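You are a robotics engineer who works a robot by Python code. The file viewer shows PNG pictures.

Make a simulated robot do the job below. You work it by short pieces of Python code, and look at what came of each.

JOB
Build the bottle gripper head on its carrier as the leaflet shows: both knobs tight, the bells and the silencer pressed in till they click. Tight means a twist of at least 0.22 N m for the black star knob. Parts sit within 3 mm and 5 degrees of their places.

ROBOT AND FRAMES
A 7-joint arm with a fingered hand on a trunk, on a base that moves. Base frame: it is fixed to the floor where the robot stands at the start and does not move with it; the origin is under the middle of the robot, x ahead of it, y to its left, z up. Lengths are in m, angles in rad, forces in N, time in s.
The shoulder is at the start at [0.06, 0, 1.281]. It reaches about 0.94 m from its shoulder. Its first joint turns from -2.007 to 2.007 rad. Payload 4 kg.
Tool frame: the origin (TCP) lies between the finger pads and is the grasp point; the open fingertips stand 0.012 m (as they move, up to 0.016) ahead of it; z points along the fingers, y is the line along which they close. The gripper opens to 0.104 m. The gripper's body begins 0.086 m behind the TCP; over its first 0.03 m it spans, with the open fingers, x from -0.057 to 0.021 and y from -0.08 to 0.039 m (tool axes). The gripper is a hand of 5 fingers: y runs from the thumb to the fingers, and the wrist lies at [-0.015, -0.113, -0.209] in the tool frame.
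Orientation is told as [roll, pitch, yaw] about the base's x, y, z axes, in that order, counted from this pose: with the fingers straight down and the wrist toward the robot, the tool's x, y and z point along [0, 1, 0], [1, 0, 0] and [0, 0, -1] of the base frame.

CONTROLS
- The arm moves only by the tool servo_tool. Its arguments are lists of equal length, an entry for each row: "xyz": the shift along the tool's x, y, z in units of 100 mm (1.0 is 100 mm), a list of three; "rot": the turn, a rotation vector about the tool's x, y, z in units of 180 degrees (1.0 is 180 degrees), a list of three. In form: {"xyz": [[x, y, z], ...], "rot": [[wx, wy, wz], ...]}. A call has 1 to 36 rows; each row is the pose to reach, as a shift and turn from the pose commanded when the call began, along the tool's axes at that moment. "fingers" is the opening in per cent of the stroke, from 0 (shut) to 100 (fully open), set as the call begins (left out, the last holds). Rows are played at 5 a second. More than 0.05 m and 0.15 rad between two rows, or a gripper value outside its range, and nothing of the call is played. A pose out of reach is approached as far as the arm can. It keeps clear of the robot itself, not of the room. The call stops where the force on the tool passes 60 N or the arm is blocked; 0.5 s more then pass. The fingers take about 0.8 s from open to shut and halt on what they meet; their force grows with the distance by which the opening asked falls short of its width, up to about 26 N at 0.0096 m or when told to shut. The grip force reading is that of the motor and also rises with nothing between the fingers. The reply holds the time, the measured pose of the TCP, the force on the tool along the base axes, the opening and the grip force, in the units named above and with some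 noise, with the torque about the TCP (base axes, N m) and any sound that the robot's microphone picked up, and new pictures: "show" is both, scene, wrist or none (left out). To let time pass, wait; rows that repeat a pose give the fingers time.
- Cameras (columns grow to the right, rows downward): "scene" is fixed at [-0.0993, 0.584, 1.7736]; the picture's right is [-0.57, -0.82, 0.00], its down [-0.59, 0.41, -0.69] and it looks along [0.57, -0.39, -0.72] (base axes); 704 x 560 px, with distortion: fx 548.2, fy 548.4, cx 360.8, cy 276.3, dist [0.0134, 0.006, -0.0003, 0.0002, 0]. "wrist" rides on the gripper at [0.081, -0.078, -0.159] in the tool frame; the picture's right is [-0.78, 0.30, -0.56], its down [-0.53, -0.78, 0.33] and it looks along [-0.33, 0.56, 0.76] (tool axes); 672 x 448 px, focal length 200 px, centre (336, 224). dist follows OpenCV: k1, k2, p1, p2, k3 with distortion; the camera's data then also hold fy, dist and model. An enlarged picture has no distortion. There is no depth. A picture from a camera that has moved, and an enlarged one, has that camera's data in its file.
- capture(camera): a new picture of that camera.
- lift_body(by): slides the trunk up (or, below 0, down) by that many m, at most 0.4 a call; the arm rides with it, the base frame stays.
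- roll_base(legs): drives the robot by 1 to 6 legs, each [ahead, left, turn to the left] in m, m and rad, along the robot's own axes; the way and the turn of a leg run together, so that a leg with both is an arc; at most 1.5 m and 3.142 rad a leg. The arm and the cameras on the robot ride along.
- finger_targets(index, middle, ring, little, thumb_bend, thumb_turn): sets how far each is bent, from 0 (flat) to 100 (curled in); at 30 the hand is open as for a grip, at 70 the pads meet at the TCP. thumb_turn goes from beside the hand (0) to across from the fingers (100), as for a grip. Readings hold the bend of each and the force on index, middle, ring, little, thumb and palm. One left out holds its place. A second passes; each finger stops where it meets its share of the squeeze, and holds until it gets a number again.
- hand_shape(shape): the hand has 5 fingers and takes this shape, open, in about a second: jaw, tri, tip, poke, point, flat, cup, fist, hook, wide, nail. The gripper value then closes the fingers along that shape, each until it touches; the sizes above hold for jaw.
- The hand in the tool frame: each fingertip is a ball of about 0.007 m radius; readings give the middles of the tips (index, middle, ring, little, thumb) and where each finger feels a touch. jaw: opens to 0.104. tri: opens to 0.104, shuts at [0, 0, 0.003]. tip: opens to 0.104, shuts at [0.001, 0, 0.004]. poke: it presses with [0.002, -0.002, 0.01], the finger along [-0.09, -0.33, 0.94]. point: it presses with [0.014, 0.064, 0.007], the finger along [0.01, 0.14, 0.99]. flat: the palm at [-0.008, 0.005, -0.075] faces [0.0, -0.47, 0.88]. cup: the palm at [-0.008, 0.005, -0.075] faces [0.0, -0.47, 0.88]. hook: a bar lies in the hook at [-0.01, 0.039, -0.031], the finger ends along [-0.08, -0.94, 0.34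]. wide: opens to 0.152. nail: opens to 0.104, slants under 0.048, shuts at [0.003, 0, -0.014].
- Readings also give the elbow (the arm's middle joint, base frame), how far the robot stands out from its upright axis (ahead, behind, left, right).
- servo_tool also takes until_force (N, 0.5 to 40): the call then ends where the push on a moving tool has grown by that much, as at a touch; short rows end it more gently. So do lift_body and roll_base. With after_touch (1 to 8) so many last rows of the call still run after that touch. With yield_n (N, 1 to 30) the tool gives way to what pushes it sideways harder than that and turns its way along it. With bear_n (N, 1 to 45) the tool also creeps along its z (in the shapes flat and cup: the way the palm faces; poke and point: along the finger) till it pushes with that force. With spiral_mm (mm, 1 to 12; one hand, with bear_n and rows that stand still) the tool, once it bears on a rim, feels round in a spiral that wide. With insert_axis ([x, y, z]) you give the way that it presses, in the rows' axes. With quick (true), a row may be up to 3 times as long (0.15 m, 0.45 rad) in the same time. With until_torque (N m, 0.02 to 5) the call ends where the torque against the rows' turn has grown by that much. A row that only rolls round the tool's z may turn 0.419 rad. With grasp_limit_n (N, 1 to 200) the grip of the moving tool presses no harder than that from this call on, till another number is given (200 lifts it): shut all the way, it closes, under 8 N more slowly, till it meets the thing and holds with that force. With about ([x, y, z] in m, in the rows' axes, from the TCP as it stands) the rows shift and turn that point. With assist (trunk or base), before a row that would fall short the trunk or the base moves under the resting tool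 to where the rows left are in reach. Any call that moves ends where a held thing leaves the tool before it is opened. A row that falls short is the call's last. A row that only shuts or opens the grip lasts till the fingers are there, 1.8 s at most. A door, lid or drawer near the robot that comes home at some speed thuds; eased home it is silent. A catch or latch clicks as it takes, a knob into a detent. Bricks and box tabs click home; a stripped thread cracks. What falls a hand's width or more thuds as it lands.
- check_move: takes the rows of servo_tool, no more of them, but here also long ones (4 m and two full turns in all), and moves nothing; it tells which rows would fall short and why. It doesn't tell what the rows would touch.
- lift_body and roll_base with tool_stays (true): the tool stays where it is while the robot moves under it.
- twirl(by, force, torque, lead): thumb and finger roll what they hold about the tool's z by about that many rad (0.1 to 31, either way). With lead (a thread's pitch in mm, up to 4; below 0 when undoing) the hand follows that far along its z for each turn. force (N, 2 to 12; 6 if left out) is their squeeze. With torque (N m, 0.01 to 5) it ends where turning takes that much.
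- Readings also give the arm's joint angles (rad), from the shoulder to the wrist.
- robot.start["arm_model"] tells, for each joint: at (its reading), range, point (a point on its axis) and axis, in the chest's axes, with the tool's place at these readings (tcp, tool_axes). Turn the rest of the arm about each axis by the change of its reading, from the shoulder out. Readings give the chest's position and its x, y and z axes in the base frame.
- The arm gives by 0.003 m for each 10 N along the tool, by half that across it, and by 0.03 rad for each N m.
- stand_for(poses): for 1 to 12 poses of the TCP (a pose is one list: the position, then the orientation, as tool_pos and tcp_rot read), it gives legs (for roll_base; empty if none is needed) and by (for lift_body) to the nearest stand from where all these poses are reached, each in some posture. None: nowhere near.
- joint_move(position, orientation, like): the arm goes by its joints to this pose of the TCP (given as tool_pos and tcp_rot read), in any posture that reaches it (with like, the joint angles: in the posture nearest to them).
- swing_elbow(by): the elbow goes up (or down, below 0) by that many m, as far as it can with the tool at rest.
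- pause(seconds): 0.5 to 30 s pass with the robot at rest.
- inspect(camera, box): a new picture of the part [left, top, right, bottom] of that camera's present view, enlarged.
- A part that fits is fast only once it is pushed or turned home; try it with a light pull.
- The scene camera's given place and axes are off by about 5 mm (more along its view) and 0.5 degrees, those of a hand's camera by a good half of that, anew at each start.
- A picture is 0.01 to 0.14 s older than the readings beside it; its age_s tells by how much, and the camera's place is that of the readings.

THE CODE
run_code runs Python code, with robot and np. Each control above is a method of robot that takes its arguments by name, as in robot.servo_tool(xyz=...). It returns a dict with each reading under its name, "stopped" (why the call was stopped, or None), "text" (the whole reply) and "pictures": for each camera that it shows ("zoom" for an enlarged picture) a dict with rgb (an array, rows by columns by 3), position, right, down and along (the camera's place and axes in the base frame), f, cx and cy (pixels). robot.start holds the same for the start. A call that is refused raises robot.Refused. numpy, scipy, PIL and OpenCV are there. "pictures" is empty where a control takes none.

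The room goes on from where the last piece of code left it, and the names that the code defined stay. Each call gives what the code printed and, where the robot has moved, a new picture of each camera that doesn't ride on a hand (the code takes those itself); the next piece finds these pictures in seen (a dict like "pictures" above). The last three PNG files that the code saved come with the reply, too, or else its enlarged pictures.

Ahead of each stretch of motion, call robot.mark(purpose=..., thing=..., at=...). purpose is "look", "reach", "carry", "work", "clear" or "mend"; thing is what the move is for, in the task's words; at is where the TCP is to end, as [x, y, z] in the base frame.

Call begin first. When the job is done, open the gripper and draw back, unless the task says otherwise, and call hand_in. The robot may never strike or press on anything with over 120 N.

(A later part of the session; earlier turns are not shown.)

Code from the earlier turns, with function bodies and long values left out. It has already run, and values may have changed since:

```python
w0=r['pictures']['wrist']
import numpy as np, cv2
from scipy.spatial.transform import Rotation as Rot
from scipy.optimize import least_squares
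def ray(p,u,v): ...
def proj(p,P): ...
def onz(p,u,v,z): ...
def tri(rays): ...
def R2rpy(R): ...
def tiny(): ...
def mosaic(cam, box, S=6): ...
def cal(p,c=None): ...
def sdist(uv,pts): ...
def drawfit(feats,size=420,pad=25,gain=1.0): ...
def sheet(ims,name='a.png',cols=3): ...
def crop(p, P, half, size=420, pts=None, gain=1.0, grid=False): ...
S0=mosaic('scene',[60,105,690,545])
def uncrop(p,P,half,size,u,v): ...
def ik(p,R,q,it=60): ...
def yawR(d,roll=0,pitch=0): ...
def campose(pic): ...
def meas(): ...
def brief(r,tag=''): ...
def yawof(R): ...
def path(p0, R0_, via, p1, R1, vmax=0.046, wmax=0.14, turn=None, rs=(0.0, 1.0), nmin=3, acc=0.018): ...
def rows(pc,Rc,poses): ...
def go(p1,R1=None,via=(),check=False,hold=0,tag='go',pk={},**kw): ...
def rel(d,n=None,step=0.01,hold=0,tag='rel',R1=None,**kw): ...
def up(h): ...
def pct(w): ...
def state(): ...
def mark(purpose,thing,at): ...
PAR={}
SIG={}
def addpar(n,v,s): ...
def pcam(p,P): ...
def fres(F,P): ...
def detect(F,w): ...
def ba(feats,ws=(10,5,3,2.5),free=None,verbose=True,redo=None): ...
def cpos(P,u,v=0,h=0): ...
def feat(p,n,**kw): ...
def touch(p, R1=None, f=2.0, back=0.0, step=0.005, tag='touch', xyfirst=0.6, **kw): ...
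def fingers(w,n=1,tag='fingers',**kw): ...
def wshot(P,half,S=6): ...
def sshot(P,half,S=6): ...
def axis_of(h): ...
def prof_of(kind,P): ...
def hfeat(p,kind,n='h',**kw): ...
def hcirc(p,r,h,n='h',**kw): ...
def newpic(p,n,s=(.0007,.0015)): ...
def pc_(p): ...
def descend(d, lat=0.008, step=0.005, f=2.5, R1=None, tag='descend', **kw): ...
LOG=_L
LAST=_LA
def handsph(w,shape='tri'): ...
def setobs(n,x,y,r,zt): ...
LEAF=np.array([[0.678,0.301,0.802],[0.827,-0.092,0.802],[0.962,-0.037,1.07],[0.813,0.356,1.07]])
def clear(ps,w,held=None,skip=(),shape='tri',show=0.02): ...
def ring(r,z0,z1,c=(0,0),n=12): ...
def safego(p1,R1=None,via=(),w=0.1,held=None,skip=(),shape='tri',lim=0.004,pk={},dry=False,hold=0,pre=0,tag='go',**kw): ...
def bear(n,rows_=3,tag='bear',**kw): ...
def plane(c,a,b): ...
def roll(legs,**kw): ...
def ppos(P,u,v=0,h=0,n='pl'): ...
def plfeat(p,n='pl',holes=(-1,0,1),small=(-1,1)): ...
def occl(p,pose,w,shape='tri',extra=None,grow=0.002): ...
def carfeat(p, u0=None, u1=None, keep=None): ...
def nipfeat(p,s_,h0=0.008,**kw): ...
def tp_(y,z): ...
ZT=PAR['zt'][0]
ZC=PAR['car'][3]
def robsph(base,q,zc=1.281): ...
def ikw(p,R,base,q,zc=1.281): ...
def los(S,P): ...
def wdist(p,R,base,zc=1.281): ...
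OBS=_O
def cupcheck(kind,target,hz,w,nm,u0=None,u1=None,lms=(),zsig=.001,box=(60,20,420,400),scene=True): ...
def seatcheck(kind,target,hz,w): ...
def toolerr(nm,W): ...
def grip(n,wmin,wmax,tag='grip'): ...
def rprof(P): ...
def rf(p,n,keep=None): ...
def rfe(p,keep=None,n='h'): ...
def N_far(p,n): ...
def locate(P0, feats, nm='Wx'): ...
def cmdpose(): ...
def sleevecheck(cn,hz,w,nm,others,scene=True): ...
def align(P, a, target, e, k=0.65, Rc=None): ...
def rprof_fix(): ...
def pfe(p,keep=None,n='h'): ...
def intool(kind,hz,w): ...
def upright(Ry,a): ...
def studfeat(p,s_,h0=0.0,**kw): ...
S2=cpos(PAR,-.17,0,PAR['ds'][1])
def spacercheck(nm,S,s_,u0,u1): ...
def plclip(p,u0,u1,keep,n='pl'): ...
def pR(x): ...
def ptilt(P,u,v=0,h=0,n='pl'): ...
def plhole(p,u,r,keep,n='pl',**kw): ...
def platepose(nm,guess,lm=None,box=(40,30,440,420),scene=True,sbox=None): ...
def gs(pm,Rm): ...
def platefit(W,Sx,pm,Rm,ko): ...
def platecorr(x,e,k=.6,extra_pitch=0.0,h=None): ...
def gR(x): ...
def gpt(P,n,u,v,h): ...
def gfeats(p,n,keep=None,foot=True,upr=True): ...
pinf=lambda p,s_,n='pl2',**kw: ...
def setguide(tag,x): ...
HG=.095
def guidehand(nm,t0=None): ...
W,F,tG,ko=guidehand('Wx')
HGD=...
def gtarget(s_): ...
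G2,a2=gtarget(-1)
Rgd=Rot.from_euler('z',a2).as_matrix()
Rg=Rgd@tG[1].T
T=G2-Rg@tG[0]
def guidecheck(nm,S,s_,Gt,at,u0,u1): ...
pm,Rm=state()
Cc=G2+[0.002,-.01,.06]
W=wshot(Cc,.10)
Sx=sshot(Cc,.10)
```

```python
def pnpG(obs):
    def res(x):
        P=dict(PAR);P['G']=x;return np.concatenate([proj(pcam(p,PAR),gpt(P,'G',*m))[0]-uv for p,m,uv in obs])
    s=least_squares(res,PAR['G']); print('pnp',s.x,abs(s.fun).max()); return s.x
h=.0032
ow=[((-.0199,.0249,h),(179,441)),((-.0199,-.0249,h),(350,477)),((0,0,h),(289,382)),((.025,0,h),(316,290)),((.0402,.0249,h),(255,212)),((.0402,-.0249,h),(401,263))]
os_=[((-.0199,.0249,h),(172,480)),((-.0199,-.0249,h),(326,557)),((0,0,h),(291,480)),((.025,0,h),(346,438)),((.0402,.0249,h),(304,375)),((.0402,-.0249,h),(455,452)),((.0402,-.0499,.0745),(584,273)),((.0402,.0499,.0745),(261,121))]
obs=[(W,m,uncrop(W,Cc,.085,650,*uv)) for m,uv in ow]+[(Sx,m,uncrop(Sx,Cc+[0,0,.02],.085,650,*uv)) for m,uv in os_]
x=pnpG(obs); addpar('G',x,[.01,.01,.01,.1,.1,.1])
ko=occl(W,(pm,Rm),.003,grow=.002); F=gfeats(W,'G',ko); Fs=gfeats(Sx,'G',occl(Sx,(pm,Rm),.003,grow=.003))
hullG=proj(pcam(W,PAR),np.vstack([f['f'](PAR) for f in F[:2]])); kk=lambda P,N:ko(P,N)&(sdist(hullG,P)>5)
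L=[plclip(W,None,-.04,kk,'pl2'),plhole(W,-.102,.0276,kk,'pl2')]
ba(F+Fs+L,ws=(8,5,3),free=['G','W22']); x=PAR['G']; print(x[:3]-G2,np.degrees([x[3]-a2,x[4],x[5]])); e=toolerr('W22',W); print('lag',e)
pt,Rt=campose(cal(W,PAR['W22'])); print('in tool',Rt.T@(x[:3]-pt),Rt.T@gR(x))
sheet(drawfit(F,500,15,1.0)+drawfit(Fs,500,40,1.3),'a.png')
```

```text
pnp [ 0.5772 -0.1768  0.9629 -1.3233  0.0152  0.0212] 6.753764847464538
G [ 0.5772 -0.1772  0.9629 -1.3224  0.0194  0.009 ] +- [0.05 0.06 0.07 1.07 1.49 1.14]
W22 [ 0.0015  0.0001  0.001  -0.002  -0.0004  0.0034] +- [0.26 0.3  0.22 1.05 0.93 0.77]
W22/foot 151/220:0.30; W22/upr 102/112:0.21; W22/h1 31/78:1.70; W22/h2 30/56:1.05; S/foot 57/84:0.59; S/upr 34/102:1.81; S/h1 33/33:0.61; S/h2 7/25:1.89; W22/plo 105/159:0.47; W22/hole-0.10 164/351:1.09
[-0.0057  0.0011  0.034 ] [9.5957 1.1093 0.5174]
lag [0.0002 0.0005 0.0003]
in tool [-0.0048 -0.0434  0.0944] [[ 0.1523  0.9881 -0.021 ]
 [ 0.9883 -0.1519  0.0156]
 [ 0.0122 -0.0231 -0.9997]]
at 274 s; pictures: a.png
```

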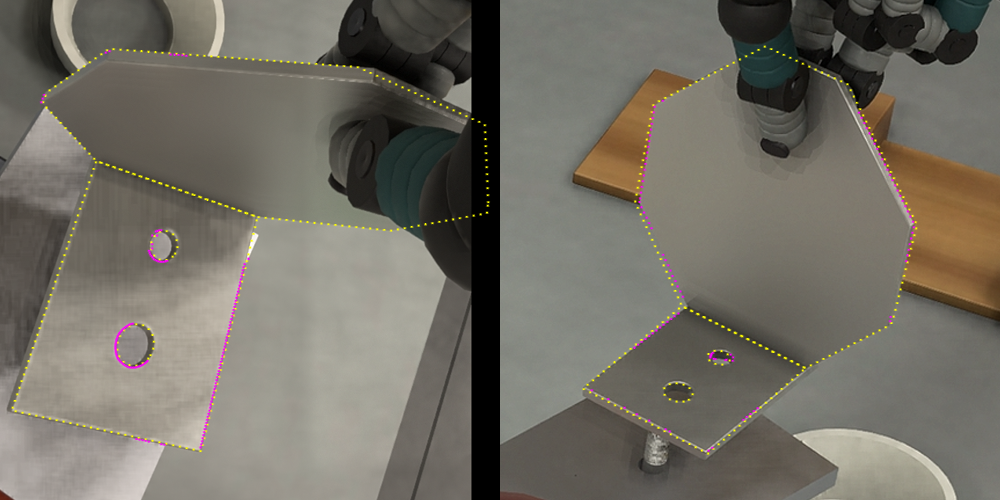

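```python
def gcorr(x,e,Gt,at,k=.6):
    pc,Rc=LOG[-1][3:5]; Q=Rot.from_euler('z',at).as_matrix()@gR(x).T
    off=x[:3]-(pc+e); d=Gt-(pc+e+Q@off)+k*e; return d,Q@Rc
d,R1=gcorr(x,e,G2+[0,0,.0262+.005],a2); print(d,np.degrees(R2rpy(R1)))
r=rel(d,n=5,R1=R1,hold=2,grasp_limit_n=15); print(r['fingertips'],r['finger forces'])
def guidecheck(nm,s_,Gt,at,u0,u1,t0,scene=True):
    pm,Rm=state(); e_=Rot.from_matrix(Rm@t0[1]).as_euler('xyz'); g0=[*(pm+Rm@t0[0]),e_[2],e_[0],e_[1]]
    Cc=np.array(g0[:3])+[0,0,.03]; W=newpic(wshot(Cc,.11),nm); ko=occl(W,(pm,Rm),.003,grow=.002)
    best=None
    for dy in (0,-.08,.08,-.16,.16):
        Q=Rot.from_euler('z',dy).as_matrix(); g=np.array(g0); g[:3]=pm+Q@(g[:3]-pm); g[3]+=dy
        addpar('G',g,[.01,.01,.003,.1,.1,.1]); F=gfeats(W,'G',ko); ba(F,ws=(14,8,4,3),free=['G'],verbose=False)
        sc=sum((abs(f['d'])<1.2).sum() for f in F)/sum(f['n'] for f in F)
        if best is None or sc>best[0]: best=(sc,PAR['G'].copy())
        if sc>.7: break
    print('score',best[0]); addpar('G',best[1],[.01,.01,.003,.1,.1,.1]); F=gfeats(W,'G',ko)
    hullG=proj(pcam(W,PAR),np.vstack([f['f'](PAR) for f in F[:2]])); kk=lambda P,N:ko(P,N)&(sdist(hullG,P)>5)
    L=[plclip(W,u0,u1,kk,'pl2'),plhole(W,s_*.102,.0276,kk,'pl2')]
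    ba(L,ws=(12,6,3),free=[nm]); ba(F,ws=(10,5,3),free=['G']); x=PAR['G'].copy(); print('wrist only',x[:3]-Gt,np.degrees([x[3]-at,x[4],x[5]]))
    e=toolerr(nm,W); print('lag',e); pt,Rt=campose(cal(W,PAR[nm])); t=(Rt.T@(x[:3]-pt),Rt.T@gR(x)); ims=drawfit(F,500,40,1.0); x2=x
    if scene:
        Sx=sshot(Cc,.10); Fs=gfeats(Sx,'G',occl(Sx,(pm,Rm),.003,grow=.003)); SIG['G']=(x.copy(),np.array([.01,.01,.0005,.1,.01,.01]))
        ba(Fs,ws=(8,5,3),free=['G']); x2=PAR['G'].copy(); print('scene only',x2[:3]-Gt,np.degrees([x2[3]-at,x2[4],x2[5]])); ims+=drawfit(Fs,500,40,1.3)
    sheet(ims,'a.png'); return x,x2,e,t
tG=(Rt.T@(x[:3]-pt),Rt.T@gR(x))
x,x2,e,tG=guidecheck('W23',-1,G2,a2,None,-.04,tG)
```

```text
[ 0.0004 -0.0007 -0.0022] [ -1.3491  -0.9371 -93.9626]
rel stop=  t=275.7 pos=[0.5861, -0.2202, 1.0547] rot=[-0.023, -0.016, -1.641] force=[0.5, -0.9, -3.3] torque=[-0.03, -0.01, 0.0] width=0.0002 grip=15.3 {'mean force': [-0.15, 0.17, -3.06]}
[[0.0092, 0.0042, 0.0043], [-0.008, 0.0064, 0.004], [-0.0252, -0.0031, -0.0645], [-0.0371, -0.0063, -0.0706], [-0.0025, -0.0072, 0.0032]] [6.7, 7.3, 0.0, 0.0, 14.1, 0.0]
cmd [ 0.5865 -0.2208  1.0549] [ -1.36  -0.95 -93.98] meas [ 0.5871 -0.2185  1.0563] [ -1.33  -0.9  -94.12] q [0.899, 0.997, 0.99, 1.869, 1.581, -1.419, -0.693]
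score 0.6673819742489271
W23 [-0.0003 -0.      0.0022  0.002   0.0006  0.0013] +- [0.37 0.3  0.26 1.13 1.12 0.81]
W23/plo 154/158:0.07; W23/hole-0.10 282/345:0.37
G [ 0.581  -0.179   0.9571 -1.476  -0.0398 -0.0332] +- [0.09 0.05 0.24 0.91 1.81 0.97]
W23/foot 156/218:0.38; W23/upr 80/113:0.27; W23/h1 44/78:1.09; W23/h2 26/56:1.07
wrist only [-0.0019 -0.0007  0.0282] [ 0.798  -2.2819 -1.905 ]
lag [ 0.0002  0.0008 -0.0002]
G [ 0.5862 -0.1821  0.9568 -1.4919 -0.0074 -0.0238] +- [0.39 0.45 0.46 1.99 2.43 2.39]
S/foot 81/88:0.69; S/upr 61/92:0.65; S/h1 33/33:0.32; S/h2 15/25:0.38
scene only [ 0.0033 -0.0039  0.0279] [-0.1121 -0.4239 -1.3609]
at 276 s; pictures: scene, a.png
```

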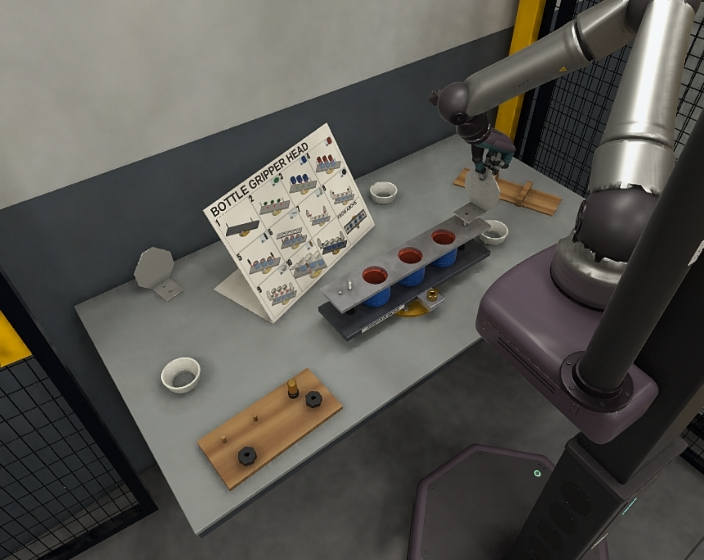

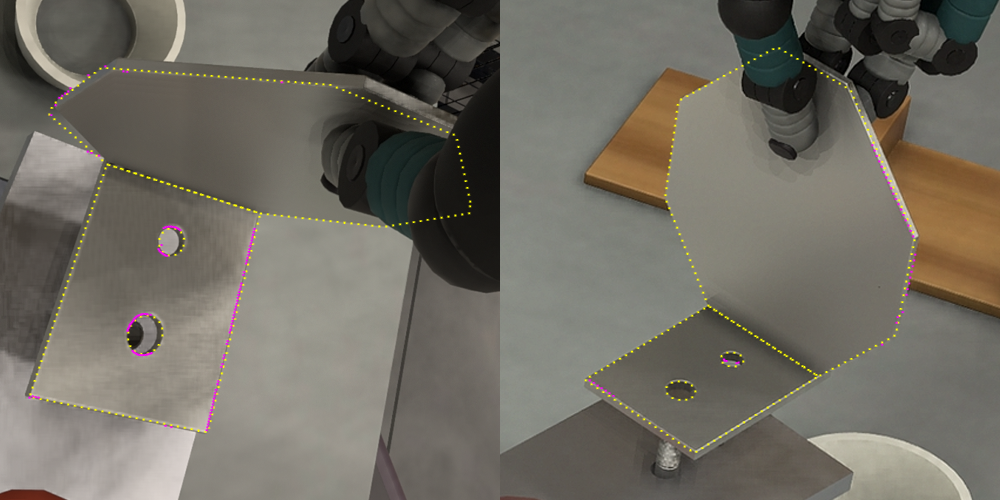

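```python
def gfeats2(p,n,keep=None):
    D=lambda P:P['dG']; F=gfeats(p,n,keep); fu=F[1]['f']; ff=F[0]['f']
    fi=lambda P:np.array([gpt(P,n,D(P)[1],b*v,h) for b in (1,-1) for v,h in ((D(P)[2],D(P)[3]),(D(P)[8],D(P)[9]),(D(P)[8],D(P)[10]),(D(P)[11],D(P)[12]))])
    # keep only edges of the outline that belong to the near face (the others are double)
    k0=F[1]['keep']
    F[1]['keep']=lambda P,N:k0(P,N)&(sdist(proj(pcam(p,PAR),fi(PAR)),P)<1.0)
    for f in F[2:]:
        kf=f['keep']; f['keep']=lambda P,N,kf=kf:kf(P,N)&(N@np.array(N_far(p,n))>-0.1)
    return F
def guidefit(W,Sx,pm,Rm,g0,Gt,at,L):
    ko=occl(W,(pm,Rm),.003,grow=.002); addpar('G',g0,[.01,.01,.0007,.1,.05,.05])
    F=gfeats2(W,'G',ko); ba(F,ws=(14,8,4,3),free=['G']); x=PAR['G'].copy(); print('wrist only',x[:3]-Gt,np.degrees([x[3]-at,x[4],x[5]]))
    Fs=[]
    if Sx is not None:
        Fs=gfeats2(Sx,'G',occl(Sx,(pm,Rm),.003,grow=.003)); ba(Fs,ws=(8,5,3),free=['G']); x=PAR['G'].copy(); print('scene only',x[:3]-Gt,np.degrees([x[3]-at,x[4],x[5]]))
        ba(F+Fs+L,ws=(6,3),free=['G',W['id']]); x=PAR['G'].copy(); print('both',x[:3]-Gt,np.degrees([x[3]-at,x[4],x[5]]))
    sheet(drawfit(F,500,40,1.0)+(drawfit(Fs,500,40,1.3) if Fs else []),'a.png'); return x
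Cc=G2+[0,0,.06]; W=wshot(Cc,.11); W['id']='W23'; Sx=sshot(Cc,.10); pm,Rm=campose(W)
PAR['G']=np.array([*(G2+[0,0,.0312]),a2,0,0]); ko=occl(W,(pm,Rm),.003,grow=.002)
hullG=proj(pcam(W,PAR),np.vstack([f['f'](PAR) for f in gfeats(W,'G')[:2]])); kk=lambda P,N:ko(P,N)&(sdist(hullG,P)>15)
L=[plclip(W,None,-.04,kk,'pl2'),plhole(W,-.102,.0276,kk,'pl2')]
x=guidefit(W,Sx,pm,Rm,[*(G2+[0.001,-.001,.0315]),a2,0,0],G2,a2,L); e=toolerr('W23',W); print('lag',e)
```

```text
G [ 0.582  -0.1786  0.9597 -1.4833 -0.0069 -0.0114] +- [0.08 0.05 0.2  1.26 3.56 3.27]
W23/foot 141/220:0.59; W23/upr 41/41:0.08; W23/h1 34/40:0.27; W23/h2 28/30:0.23
wrist only [-0.0009 -0.0004  0.0308] [ 0.3772 -0.3967 -0.6516]
G [ 0.583  -0.1786  0.9606 -1.483  -0.0028 -0.0096] +- [0.52 0.58 0.61 2.26 2.41 2.51]
S/foot 47/87:0.43; S/upr 56/57:0.12; S/h1 17/17:0.23; S/h2 12/12:0.12
scene only [ 0.0001 -0.0003  0.0317] [ 0.3956 -0.1599 -0.5474]
G [ 0.5826 -0.1783  0.961  -1.4813 -0.0017 -0.0119] +- [0.04 0.05 0.06 0.87 1.76 1.73]
W23 [-0.0006 -0.      0.0021  0.0024  0.0014  0.0007] +- [0.25 0.28 0.21 1.02 0.88 0.65]
W23/foot 115/221:0.80; W23/upr 39/41:0.14; W23/h1 36/41:0.27; W23/h2 27/30:0.22; S/foot 47/87:0.69; S/upr 56/58:0.13; S/h1 17/17:0.19; S/h2 12/12:0.15; W23/plo 154/158:0.11; W23/hole-0.10 277/345:0.41
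both [-0.0003  0.      0.0321] [ 0.4959 -0.0986 -0.6792]
lag [ 0.0003  0.0009 -0.0002]
at 276 s; pictures: a.png
```

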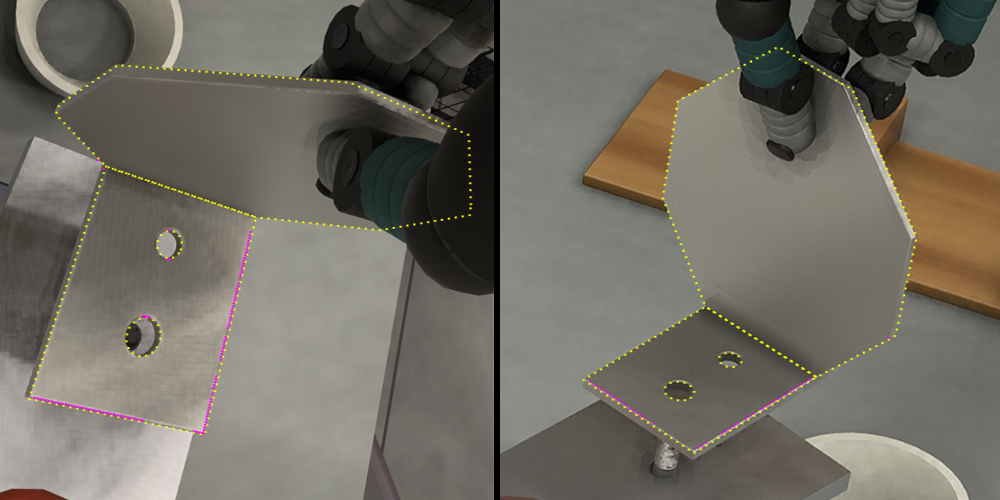

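```python
r=descend([.0003,.0003,-.035],lat=.004,step=.003,f=4)
print(r['fingertips'],r['finger forces'])
pm,Rm=state(); Cc=G2+[0,-.01,.02]; Wx=wshot(Cc,.06); Sx=sshot(Cc,.07)
sheet([crop(Wx,Cc,.05,450,gain=1.1),crop(Sx,Cc,.06,450,gain=1.4)],'a.png')
```

```text
descend stop= stopped in row 13: the force on the tool changed by as much as was asked; the commanded po t=278.8 pos=[0.5864, -0.2206, 1.027] rot=[-0.023, -0.016, -1.641] force=[-0.5, 0.5, -4.1] torque=[-0.04, 0.01, 0.04] width=0.0002 grip=15.7 
[[0.009, 0.0047, 0.0038], [-0.009, 0.0053, 0.004], [-0.0252, -0.0031, -0.0645], [-0.0371, -0.0063, -0.0706], [-0.0005, -0.0063, 0.0029]] [8.0, 7.3, 0.0, 0.1, 15.4, 0.0]
cmd [ 0.5869 -0.2203  1.0271] [ -1.35  -0.96 -93.97] meas [ 0.5871 -0.2187  1.0278] [ -1.36  -1.05 -94.02] q [0.878, 1.063, 0.949, 1.861, 1.524, -1.405, -0.649]
at 279 s; pictures: scene, a.png
```

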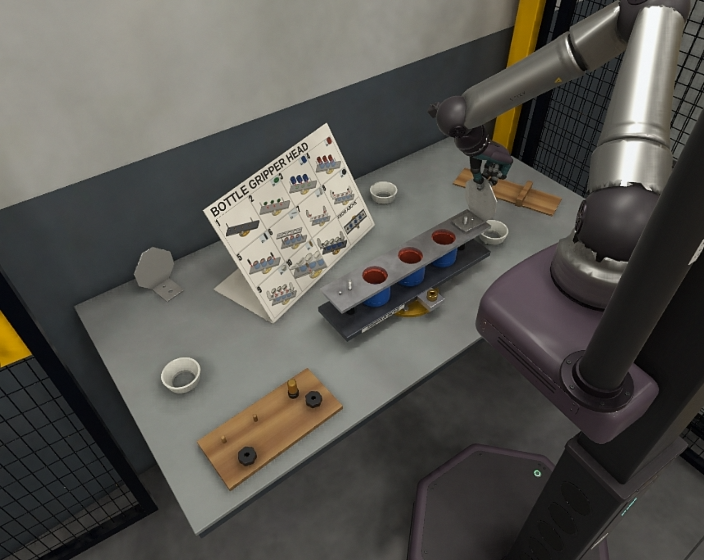

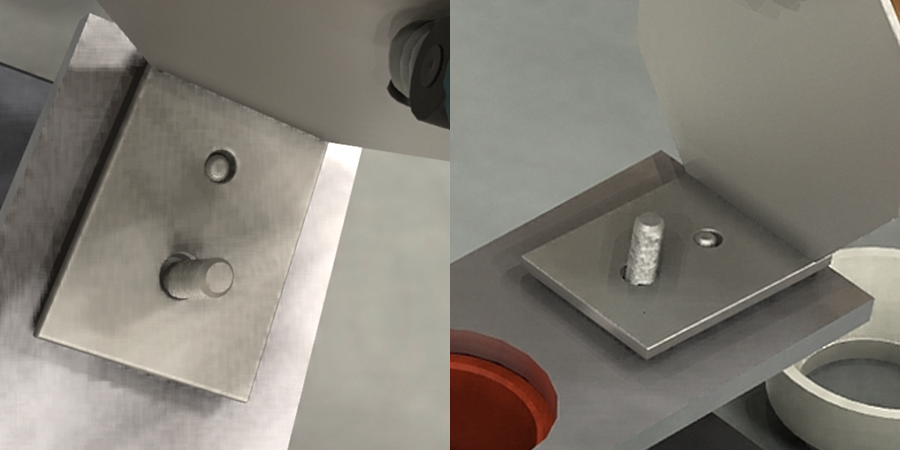

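```python
r=descend([0,0,-.007],lat=.002,step=.002,f=5)
pm,Rm=state(); Cc=G2+[0,-.01,.02]; Sx=sshot(Cc,.07)
sheet([crop(Sx,Cc,.06,450,gain=1.4)],'a.png')
```

```text
descend stop= stopped in row 5: the force on the tool changed by as much as was asked; the commanded pos t=280.6 pos=[0.587, -0.2191, 1.0237] rot=[-0.023, -0.016, -1.641] force=[-0.5, -0.4, -1.3] torque=[-0.03, 0.03, 0.0] width=0.0002 grip=14.9 
cmd [ 0.5867 -0.2203  1.0238] [ -1.35  -0.95 -93.97] meas [ 0.5876 -0.2187  1.0255] [ -1.26  -0.91 -94.02] q [0.873, 1.068, 0.944, 1.859, 1.52, -1.401, -0.644]
at 281 s; pictures: scene, a.png
```

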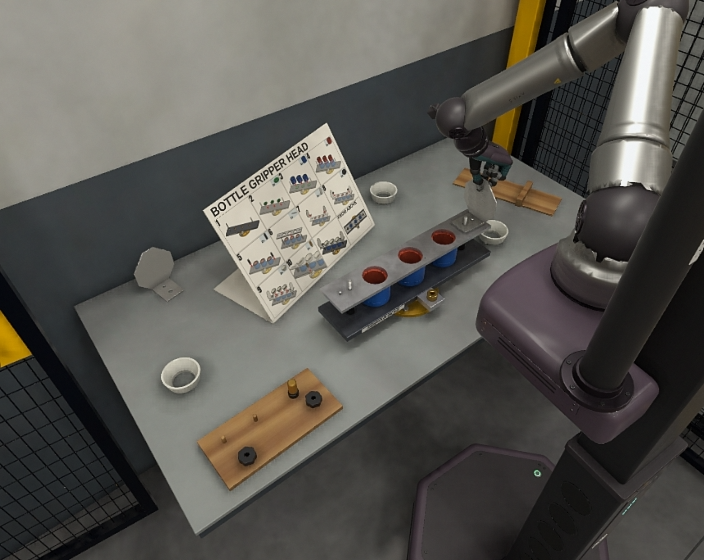

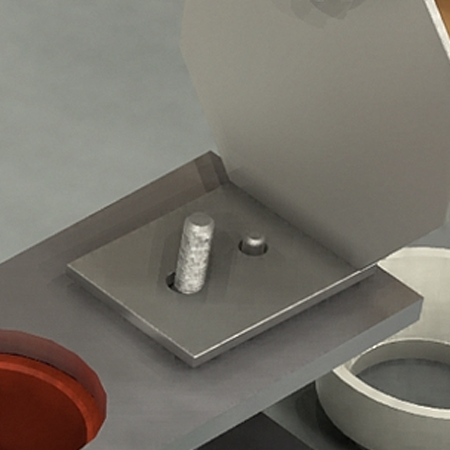

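```python
cS=cal(S0)
print('leaflet TL',tri([ray(cS,284*3,211*3),(np.array([0.678,0.301,.802]),np.array([.135,.055,.268])/np.linalg.norm([.135,.055,.268]))]), 'BL',onz(cS,424*3,436*3,ZT),'BR',onz(cS,627*3,241*3,ZT),'TR',tri([ray(cS,531*3,36*3),ray(pcam(dict(w0,cam='wrist',id='W0'),PAR),596/2,34/2)])[0])
base0=np.array([0.114,-0.031])
def tryseq(seq,base,pc=None,Rc=None):
    sh=np.r_[np.array(base)-base0,0]; ps=[(np.array(p)-sh,yawR(y)) for p,y in seq]
    # relative turns are given unwrapped about z
    y0=yawof(Rc); rw=rows(pc,Rc,ps)
    return robot.check_move(**rw)['text'].split('fingertips')[0].strip()
pc,Rc=cmdpose()
GLT=gpt(PAR,'GL',.0417,0,HG); G1,a1=gtarget(1); G1T=G1+[-.002,.0417,HG]; print(GLT,G1T,np.degrees(a1))
for base in ((0.22,0.25),(0.22,0.16),(0.114,-0.031)):
    seq=[([0.62,-0.1,1.1],-70),([0.62,0.1,1.1],-30),([0.66,0.42,1.08],10)]
    if base[0]>.2: seq+=[(GLT+[0,0,.1],15),(GLT,15),(GLT+[0,0,.13],15),([0.7,0.48,1.07],30)]
    seq+=[([0.62,0.35,1.07],55),([0.58,0.25,1.07],75),(G1T+[0,0,.04],93),(G1T,93)]
    print(base,tryseq(seq,base,pc,Rc))
tiny()
```

```text
leaflet TL (array([0.8121, 0.3562, 1.0679]), [0.0005979158501931843, 0.0005979158501931994]) BL [0.6778 0.3015 0.8018] BR [ 0.8249 -0.0913  0.8018] TR [ 0.9624 -0.037   1.0662]
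pin from stud [-0.001   0.0252] 0.025192567955100942
[0.9436 0.4696 0.8968] [0.5643 0.2031 1.0239] 92.19089426500807
(0.22, 0.25) every row is in reach
(0.22, 0.16) every row is in reach
(0.114, -0.031) would fall short: row 5 (row 5: joint 7 at its end (1 is at the shoulder); short by 0.012 m and 0.052 rad; another posture of the arm reaches the last pose; with assist the robot looks for a place from which the rows are in reach)
at 281 s; pictures: scene, t.png
```

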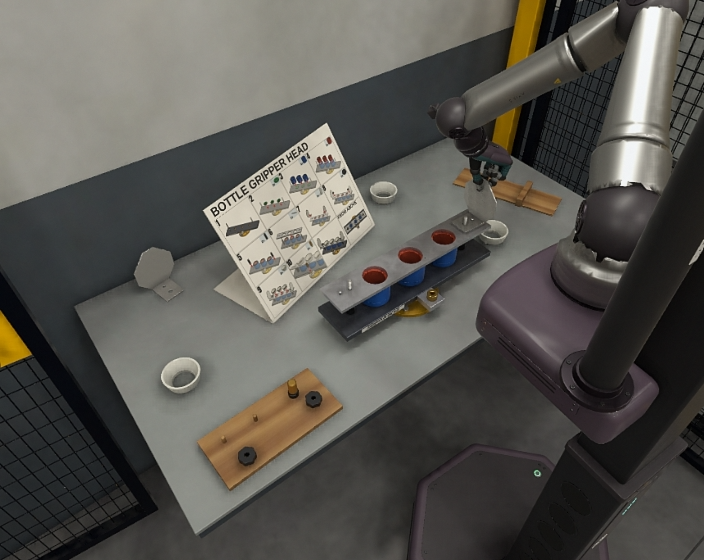

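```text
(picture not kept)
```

```python
LEAF[:]=[[0.678,0.3015,0.802],[0.825,-0.091,0.802],[0.9624,-0.037,1.067],[0.812,0.356,1.068]]
mark('clear','end guide',pm)
fingers(0.03)
PAR['GA']=np.array([*G2,a2,0,0]); SIG['GA']=(PAR['GA'].copy(),np.array([.002,.002,.001,.05,.01,.01])); setguide('GA',PAR['GA'])
Rg=yawR(np.degrees(PAR['GL'][3])); T=GLT
mark('reach','end guide',T)
r=safego([0.59,0.22,1.05],yawR(5),via=[up(.075),[0.58,-0.08,1.09]],w=.03,pk=dict(acc=0.013,rs=(.15,1)))
Sx=mosaic('scene',[440,165,510,240]); Fs=gfeats2(Sx,'GA'); ba(Fs,ws=(6,3),free=['GA']); print(PAR['GA'][:3]-G2,np.degrees(PAR['GA'][3]-a2))
b=r['robot x, y, heading']
r=roll([[0.21-b[0],0.21-b[1],0]])
r=safego(T+[0,0,.035],Rg,via=[[0.82,0.49,1.02],T+[-.01,0,.09]],w=.03,pk=dict(acc=0.012),tail=(.008,2))
pm,Rm=state()
W=newpic(wshot(gpt(PAR,'GL',.02,0,.05),.09),'Wx'); ko=occl(W,(pm,Rm),.03,grow=.002)
F=gfeats2(W,'GL',ko); ba(F,ws=(14,8,4,3),free=['Wx']); e=toolerr('Wx',W); print('lag',e)
sheet(drawfit(F,400,15,1.3)+drawfit(Fs,400,15,1.3),'a.png')
```

```text
fingers stop=  t=282.0 pos=[0.5872, -0.2193, 1.0233] rot=[-0.023, -0.016, -1.641] force=[0.2, 0.2, -0.3] torque=[0.01, -0.02, -0.03] width=0.0303 grip=0.0 {'mean force': [-0.36, -0.27, 0.12]}
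   tips [[0.0088, 0.0218, 0.004], [-0.0093, 0.0224, 0.004], [-0.0256, -0.007, -0.0564], [-0.0359, -0.0081, -0.0618], [0.0003, -0.0227, 0.0031]] [0.1, 0.0, 0.0, 0.0, 0.1, 0.0]
18 rows; clearance {'GA3': (0.016, 0, 5), 'GA4': (0.012, 0, 5), 'GA5': (0.009, 0, 5), 'GA6': (0.008, 1, 5), 'GA7': (0.009, 1, 5), 'GA8': (0.011, 1, 0), 'GA9': (0.01, 1, 0), 'GA10': (0.011, 1, 0), 'GA11': (0.014, 0, 0), 'GA12': (0.017, 0, 0)} | every row is in reach
go stop=  t=286.6 pos=[0.5887, 0.2213, 1.0488] rot=[-0.001, 0.0, 0.088] force=[-0.4, -0.6, 0.6] torque=[-0.03, 0.01, -0.01] width=0.0303 grip=0.1 
   elbow [0.4749, -0.105, 1.4445] q [0.22, 1.098, 1.143, 1.997, 1.14, -1.093, -1.272]
GA [ 0.583  -0.1772  0.9298 -1.5478 -0.0021  0.0006] +- [0.53 0.6  0.66 2.05 1.96 2.63]
S/foot 87/87:0.17; S/upr 60/64:0.16; S/h1 10/17:0.39; S/h2 8/13:0.63
[0.0001 0.0011 0.0009] -3.3159935349705623
roll stop=  t=288.9 pos=[0.6883, 0.4619, 1.0504] rot=[-0.003, 0.0, 0.09] force=[0.5, 0.8, -0.2] torque=[-0.02, 0.01, 0.02] width=0.0303 grip=0.0 
   base [0.2105, 0.2073, -0.004] chest [0.2151, 0.2104, 1.2848] elbow [0.577, 0.1391, 1.445]
13 rows; clearance {'GL5': (0.018, 12, 5), 'GL6': (0.015, 12, 5), 'GL7': (0.015, 12, 5), 'GL8': (0.016, 12, 10), 'GL9': (0.015, 12, 0), 'GL10': (0.015, 12, 0), 'GL11': (0.018, 12, 0), 'wall': (0.015, 10, 8)} | every row is in reach
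go stop=  t=291.9 pos=[0.9439, 0.4712, 0.9313] rot=[0.004, -0.001, 0.261] force=[0.2, -0.7, -0.1] torque=[-0.02, 0.02, 0.0] width=0.0303 grip=0.0 
   elbow [0.6221, 0.1892, 1.2899] q [0.047, 1.55, 1.016, 0.97, 1.36, -0.646, -2.197]
cmd [0.9434 0.4694 0.9319] [ 0.01  0.   15.11] meas [0.9438 0.4713 0.9326] [ 0.16 -0.08 14.96] q [0.047, 1.55, 1.016, 0.97, 1.36, -0.646, -2.197]
Wx [-0.0001 -0.0003  0.     -0.0001 -0.0006  0.0005] +- [0.32 0.34 0.24 1.1  1.1  0.71]
Wx/foot 200/200:0.21; Wx/upr 38/38:0.10; Wx/h1 37/37:0.21; Wx/h2 27/27:0.19
lag [0.0004 0.0021 0.0006]
at 292 s; pictures: scene, a.png
```

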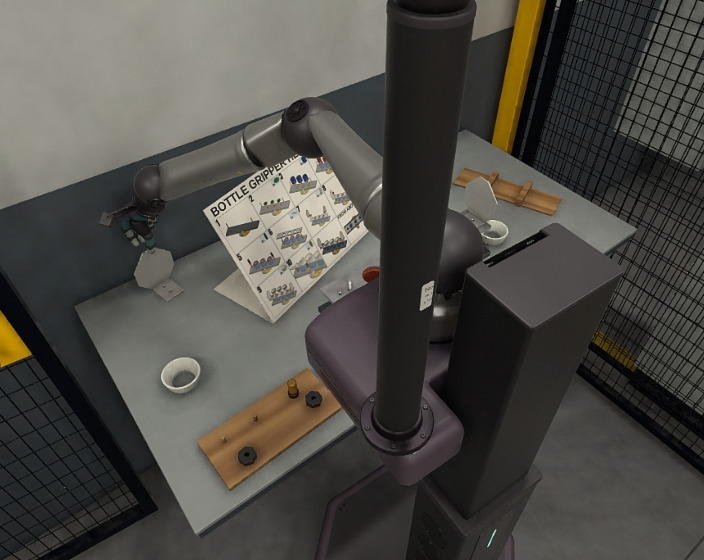

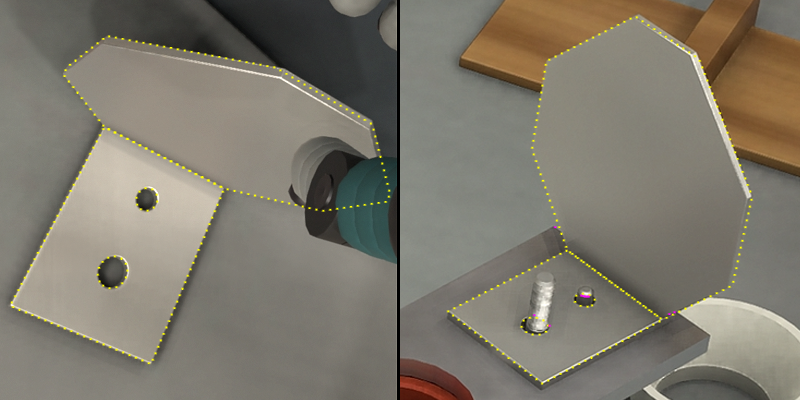

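```python
r=descend([0,-.0008,-.0355],lat=.01,step=.007,f=None,fingers=pct(.02))
grip(14,-.002,.008)
pm,Rm=state(); c=pm+Rm@[0,-.0417,HG]
W=newpic(wshot(c+[0,0,.035]+Rm@[0,.015,0],.095),'Wx')
x=guidefit(W,None,pm,Rm,[c[0],c[1],ZT,np.arctan2(Rm[1,1],Rm[0,1]),0,0],PAR['GL'][:3],PAR['GL'][3],[])
tG=(Rm.T@(x[:3]-pm),Rm.T@gR(x)); print(tG)
for i in range(17): OBS.pop('GL%d'%i)
Rgd=Rot.from_euler('z',a1).as_matrix(); Rg=Rgd@tG[1].T; T=G1-Rg@tG[0]; print(T,np.degrees(R2rpy(Rg)))
VIA=[up(.12),[0.72,0.52,1.04],[0.60,0.33,1.08],T+[0,0.01,.075]]; PK=dict(acc=0.008,vmax=.036,rs=(.2,.92))
ps=safego(T+[0,0,.0262+.007],Rg,via=VIA,w=.003,held=HGD,pk=PK,tail=(.009,3),hold=1,lim=.003,dry=True)
```

```text
descend stop=  t=293.6 pos=[0.9433, 0.4677, 0.8963] rot=[0.004, -0.001, 0.261] force=[-0.4, 0.2, 0.8] torque=[0.0, 0.04, 0.02] width=0.0189 grip=0.0 
grip stop=  t=294.9 pos=[0.9431, 0.4679, 0.8958] rot=[0.004, -0.001, 0.261] force=[-0.5, 0.5, 0.1] torque=[-0.05, -0.01, 0.04] width=0.0 grip=14.2 {'mean force': [-0.3, 0.13, 0.18]}
   tips [[0.0075, 0.0068, 0.004], [-0.0089, 0.0066, 0.0042], [-0.0254, -0.0074, -0.0581], [-0.036, -0.008, -0.0647], [-0.0001, -0.0063, 0.0033]] [5.8, 5.8, 0.0, 0.1, 11.9, 0.0]
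   touch [[0.0081, 0.0016, 0.0039], [-0.0091, 0.0015, 0.0049], None, None, [-0.0003, -0.001, 0.0028]]
cmd [0.9434 0.4689 0.8962] [ 0.01  0.01 15.11] meas [0.9439 0.4698 0.8966] [ 0.23  0.06 14.94] q [0.026, 1.611, 0.988, 0.916, 1.332, -0.599, -2.183]
G [ 0.9034  0.4586  0.8022  0.2632 -0.0024  0.0106] +- [0.05 0.05 0.16 1.05 2.53 2.76]
Wx/foot 221/221:0.14; Wx/upr 46/46:0.09; Wx/h1 42/42:0.16; Wx/h2 30/30:0.25
wrist only [ 0.0001 -0.0002  0.0003] [-0.017  -0.1375  0.6097]
(array([-0.0007, -0.0419,  0.0945]), array([[ 0.0024,  1.    ,  0.0064],
       [ 1.    , -0.0024,  0.0095],
       [ 0.0095,  0.0064, -0.9999]]))
[0.5647 0.2024 1.0238] [ 0.367  -0.5445 92.0513]
27 rows; clearance {'s1': (0.004, 25, 44), 'wall': (0.015, 0, 8)} | every row is in reach
at 295 s; pictures: scene, a.png
```

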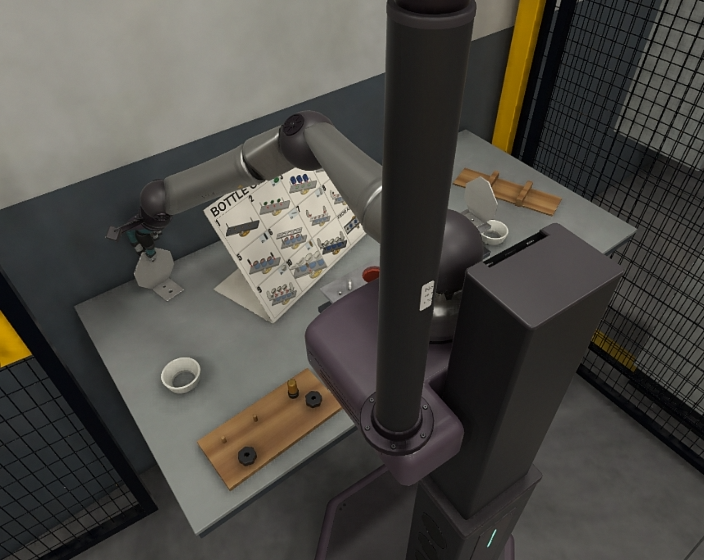

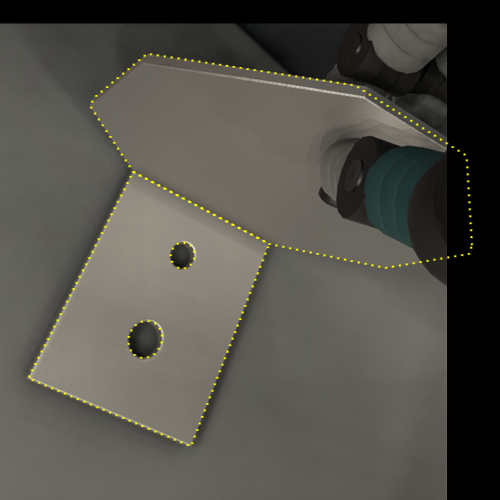

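```python
mark('carry','end guide',T)
r=safego(T+[0,0,.0262+.007],Rg,via=VIA,w=.003,held=HGD,pk=PK,tail=(.009,3),hold=1,lim=.003)
print(r['fingertips'],r['finger forces'])
def guidehover(nm,s_,Gt,at,u0,u1,t0):
    pm,Rm=state(); e_=Rot.from_matrix(Rm@t0[1]).as_euler('xyz'); g0=np.array([*(pm+Rm@t0[0]),e_[2],e_[0],e_[1]])
    W=newpic(wshot(g0[:3]+[0,0,.03],.11),nm); ko=occl(W,(pm,Rm),.003,grow=.002); best=None
    for dy in (0,-.07,.07,-.15,.15):
        Q=Rot.from_euler('z',dy).as_matrix(); g=g0.copy(); g[:3]=pm+Q@(g[:3]-pm); g[3]+=dy
        addpar('G',g,[.01,.01,.0007,.1,.05,.05]); F=gfeats2(W,'G',ko); ba(F,ws=(14,8,4,3),free=['G'],verbose=False)
        sc=sum((abs(f['d'])<1.2).sum() for f in F)/sum(f['n'] for f in F)
        if best is None or sc>best[0]: best=(sc,PAR['G'].copy())
        if sc>.75: break
    PAR['G']=best[1]; hullG=proj(pcam(W,PAR),np.vstack([f['f'](PAR) for f in F[:2]])); kk=lambda P,N:ko(P,N)&(sdist(hullG,P)>10)
    L=[plclip(W,u0,u1,kk,'pl2'),plhole(W,s_*.102,.0276,kk,'pl2')]
    ba(L,ws=(12,6,3),free=[nm]); g=best[1].copy(); g[2]=g0[2]
    x=guidefit(W,None,pm,Rm,g,Gt,at,L); e=toolerr(nm,W); print('lag',e); pt,Rt=campose(cal(W,PAR[nm]))
    return x,e,(Rt.T@(x[:3]-pt),Rt.T@gR(x))
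x,e,tG=guidehover('W24',1,G1,a1,.04,None,tG); print(tG)
```

```text
27 rows; clearance {'s1': (0.004, 25, 44), 'wall': (0.015, 0, 8)} | every row is in reach
go stop=  t=301.8 pos=[0.566, 0.2011, 1.057] rot=[0.005, -0.009, 1.608] force=[-0.1, 0.7, -3.3] torque=[-0.02, 0.04, 0.02] width=0.0 grip=14.0 
   elbow [0.4129, 0.0636, 1.5714] q [0.789, 0.613, 0.483, 2.145, 0.48, 0.77, -2.36]
[[0.0074, 0.0056, 0.0042], [-0.0089, 0.0066, 0.0042], [-0.0251, -0.005, -0.0654], [-0.0371, -0.006, -0.0699], [-0.0001, -0.0063, 0.0033]] [6.5, 5.8, 0.0, 0.0, 12.3, 0.0]
cmd [0.5647 0.2024 1.0569] [ 0.35 -0.55 92.05] meas [0.5648 0.2011 1.0575] [ 0.14 -0.56 92.04] q [0.789, 0.613, 0.483, 2.145, 0.48, 0.77, -2.36]
W24 [-0.0003 -0.0008  0.0003  0.0037 -0.0017 -0.0027] +- [0.37 0.32 0.28 1.2  1.19 1.  ]
W24/plo 79/160:0.82; W24/hole0.10 267/347:0.51
G [ 0.565   0.163   0.9631  1.6431  0.0698 -0.1538] +- [ 0.17  0.1   0.5   3.31  6.49 10.73]
W24/foot 140/222:0.55; W24/upr 1/41:1.53; W24/h1 7/42:1.25; W24/h2 2/31:2.96
wrist only [-0.0014  0.0016  0.0343] [ 1.9497  3.9966 -8.8133]
lag [-0.001  -0.0001  0.0005]
(array([ 0.    , -0.0403,  0.0938]), array([[ 0.032 ,  0.9969, -0.0713],
       [ 0.9893, -0.0417, -0.1399],
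       [-0.1424, -0.0661, -0.9876]]))
at 302 s; pictures: scene, a.png
```

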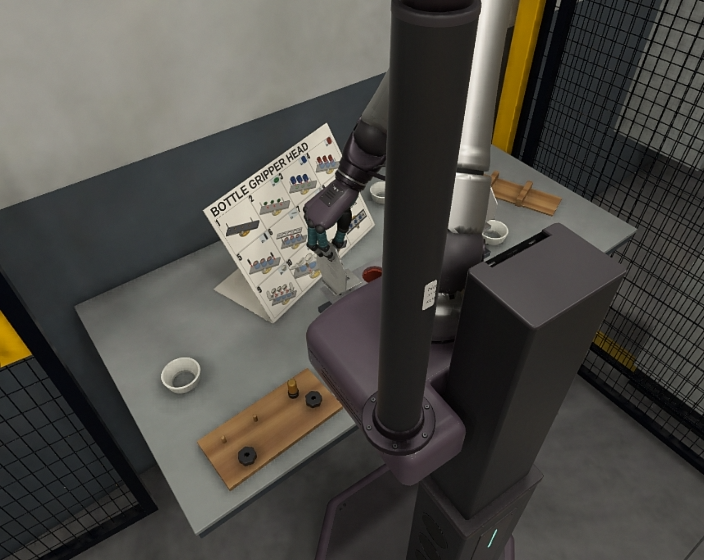

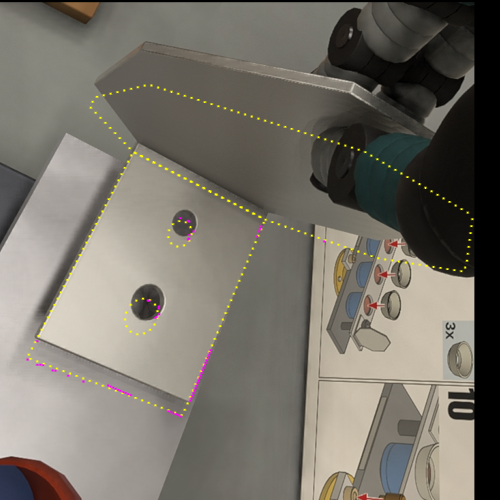

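```python
pm,Rm=meas(); Cc=G1+[0,.01,.06]
W=wshot(Cc,.11); W['id']='W24'; Sx=sshot(Cc+[0,0,.02],.09)
sheet([crop(W,Cc,.085,650,gain=1.1),crop(Sx,Cc+[0,0,.02],.085,650,gain=1.4)],'a.png')
```

```text
at 302 s; pictures: a.png
```

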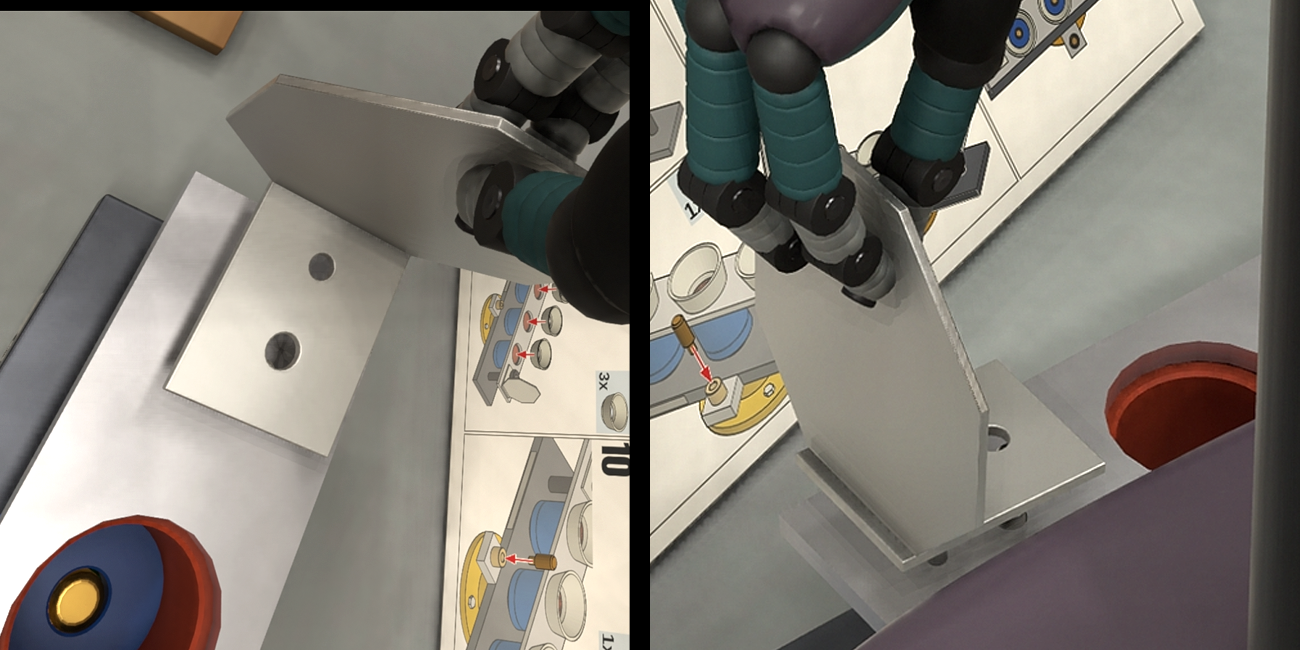

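```python
h=.0032
ow=[((-.0199,.0249,h),(167,388)),((-.0199,-.0249,h),(327,456)),((0,0,h),(282,351)),((.025,0,h),(321,266)),((.0402,.0249,h),(273,183)),((.0402,-.0249,h),(409,256)),((.0402,.0499,.0347),(228,124)),((.0402,.0499,.0745),(278,82)),((.0402,.0155,.1125),(497,127))]
os_=[((-.0199,.0249,h),(454,464)),((.0432,.0499,.0745),(331,414)),((.0432,.0155,.1125),(250,212))]
obs=[(W,m,uncrop(W,Cc,.085,650,*uv)) for m,uv in ow]+[(Sx,m,uncrop(Sx,Cc+[0,0,.02],.085,650,*uv)) for m,uv in os_]
PAR['G']=np.array([*(G1+[0,0,.033]),a1,0,0])
x=pnpG(obs); print(x[:3]-G1,np.degrees([x[3]-a1,x[4],x[5]]))
ko=occl(W,(pm,Rm),.003,grow=.002); addpar('G',x,[.01,.01,.0007,.1,.02,.02]); F=gfeats2(W,'G',ko)
hullG=proj(pcam(W,PAR),np.vstack([f['f'](PAR) for f in F[:2]])); kk=lambda P,N:ko(P,N)&(sdist(hullG,P)>10)
L=[plclip(W,.04,None,kk,'pl2'),plhole(W,.102,.0276,kk,'pl2')]
ks=occl(Sx,(pm,Rm),.003,grow=.003); Fs=[dict(p=Sx,nm='upr',dep=['G','dG'],f=F[1]['f'],chan=None,thr=3,keep=lambda P,N:ks(P,N)&(N[:,1]<.3),step=4)]
ba(F+L+Fs,ws=(5,3),free=['G','W24']); x=PAR['G'].copy(); print(x[:3]-G1,np.degrees([x[3]-a1,x[4],x[5]])); e=toolerr('W24',W); print('lag',e)
sheet(drawfit(F,500,40,1.0)+drawfit(Fs,500,40,1.3),'a.png')
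```

```text
pnp [ 0.5661  0.1674  0.9605  1.6233  0.0127 -0.0609] 6.885491598201838
[-0.0002  0.006   0.0316] [ 0.8173  0.7289 -3.4876]
G [ 0.5669  0.1679  0.9587  1.6154 -0.0041 -0.0721] +- [0.07 0.06 0.21 1.01 2.24 1.35]
W24 [-0.0004 -0.0007  0.0005  0.0024  0.0005 -0.0003] +- [0.28 0.28 0.22 1.01 0.93 0.69]
W24/foot 204/214:0.24; W24/upr 40/41:0.11; W24/h1 35/41:0.51; W24/h2 29/29:0.48; W24/plo 133/162:0.12; W24/hole0.10 287/348:0.40; S/upr 58/70:0.60
[0.0005 0.0064 0.0298] [ 0.363  -0.2344 -4.1319]
lag [-0.0006 -0.0002  0.0004]
at 302 s; pictures: a.png
```

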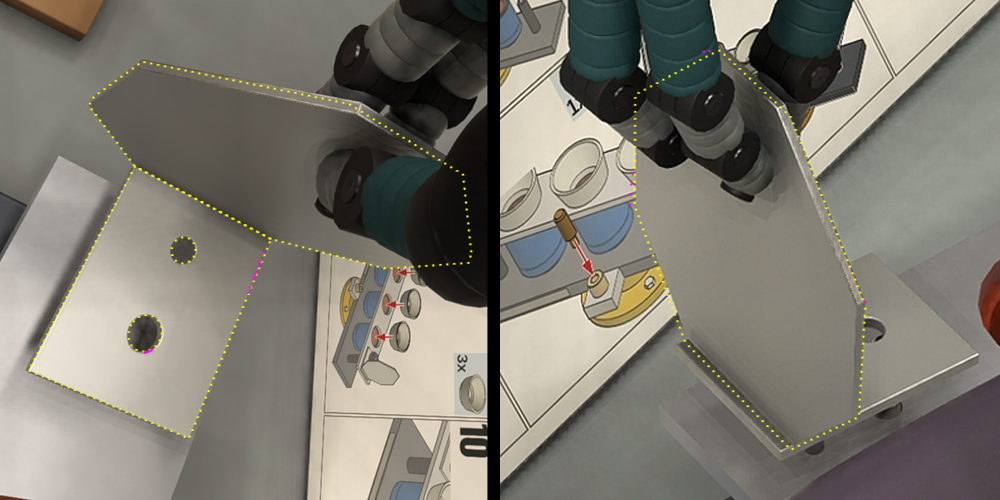

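```python
pt,Rt=campose(cal(W,PAR['W24'])); tG=(Rt.T@(x[:3]-pt),Rt.T@gR(x))
d,R1=gcorr(x,e,G1+[0,0,.0262+.004],a1); print(d,np.degrees(R2rpy(R1)))
r=rel(d,n=4,R1=R1,hold=2); print(r['fingertips'],r['finger forces'])
pm,Rm=state(); e_=Rot.from_matrix(Rm@tG[1]).as_euler('xyz'); g0=np.array([*(pm+Rm@tG[0]),e_[2],e_[0],e_[1]])
W=newpic(wshot(Cc,.11),'W25'); Sx=sshot(Cc+[0,0,.02],.09)
ko=occl(W,(pm,Rm),.003,grow=.002); addpar('G',g0,[.01,.01,.001,.1,.03,.03]); F=gfeats2(W,'G',ko)
ba(F,ws=(14,8,4),free=['G'],verbose=False)
hullG=proj(pcam(W,PAR),np.vstack([f['f'](PAR) for f in F[:2]])); kk=lambda P,N:ko(P,N)&(sdist(hullG,P)>10)
L=[plclip(W,.04,None,kk,'pl2'),plhole(W,.102,.0276,kk,'pl2')]
ks=occl(Sx,(pm,Rm),.003,grow=.003); Fs=[dict(p=Sx,nm='upr',dep=['G','dG'],f=F[1]['f'],chan=None,thr=3,keep=lambda P,N:ks(P,N)&(N[:,1]<.3),step=4)]
ba(F+L+Fs,ws=(10,5,3),free=['G','W25']); x=PAR['G'].copy(); print(x[:3]-G1,np.degrees([x[3]-a1,x[4],x[5]])); e=toolerr('W25',W); print('lag',e)
sheet(drawfit(F,450,40,1.0)+drawfit(Fs,450,40,1.3),'a.png')
```

```text
[-0.0005  0.0005 -0.0021] [ 0.5512  3.5843 91.7049]
rel stop=  t=303.1 pos=[0.563, 0.2033, 1.054] rot=[0.008, 0.058, 1.599] force=[-0.2, -0.4, -3.2] torque=[0.01, -0.01, 0.0] width=0.0 grip=14.1 {'mean force': [0.4, -0.2, -2.98]}
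[[0.0074, 0.0056, 0.0042], [-0.0089, 0.0066, 0.0042], [-0.0251, -0.005, -0.0654], [-0.0371, -0.006, -0.0699], [-0.0001, -0.0063, 0.0033]] [6.5, 5.8, 0.1, 0.0, 12.4, 0.0]
cmd [0.5644 0.2029 1.055 ] [ 0.57  3.58 91.71] meas [0.5643 0.203  1.0549] [ 0.53  3.3  91.68] q [0.737, 0.583, 0.469, 2.166, 0.459, 0.714, -2.302]
G [ 0.5654  0.1646  0.9585  1.6115  0.0096 -0.0235] +- [0.1  0.07 0.26 1.16 2.35 1.34]
W25 [ 0.0002 -0.0006 -0.0004  0.0026 -0.0014 -0.0018] +- [0.29 0.32 0.27 1.05 1.07 0.73]
W25/foot 213/213:0.38; W25/upr 38/41:0.12; W25/h1 35/41:0.55; W25/h2 29/29:0.48; W25/plo 61/150:2.85; W25/hole0.10 229/329:0.80; S/upr 42/67:0.29
[-0.0009  0.0032  0.0296] [ 0.1438  0.5526 -1.3473]
lag [-0.0009  0.0008  0.0005]
at 303 s; pictures: scene, a.png
```

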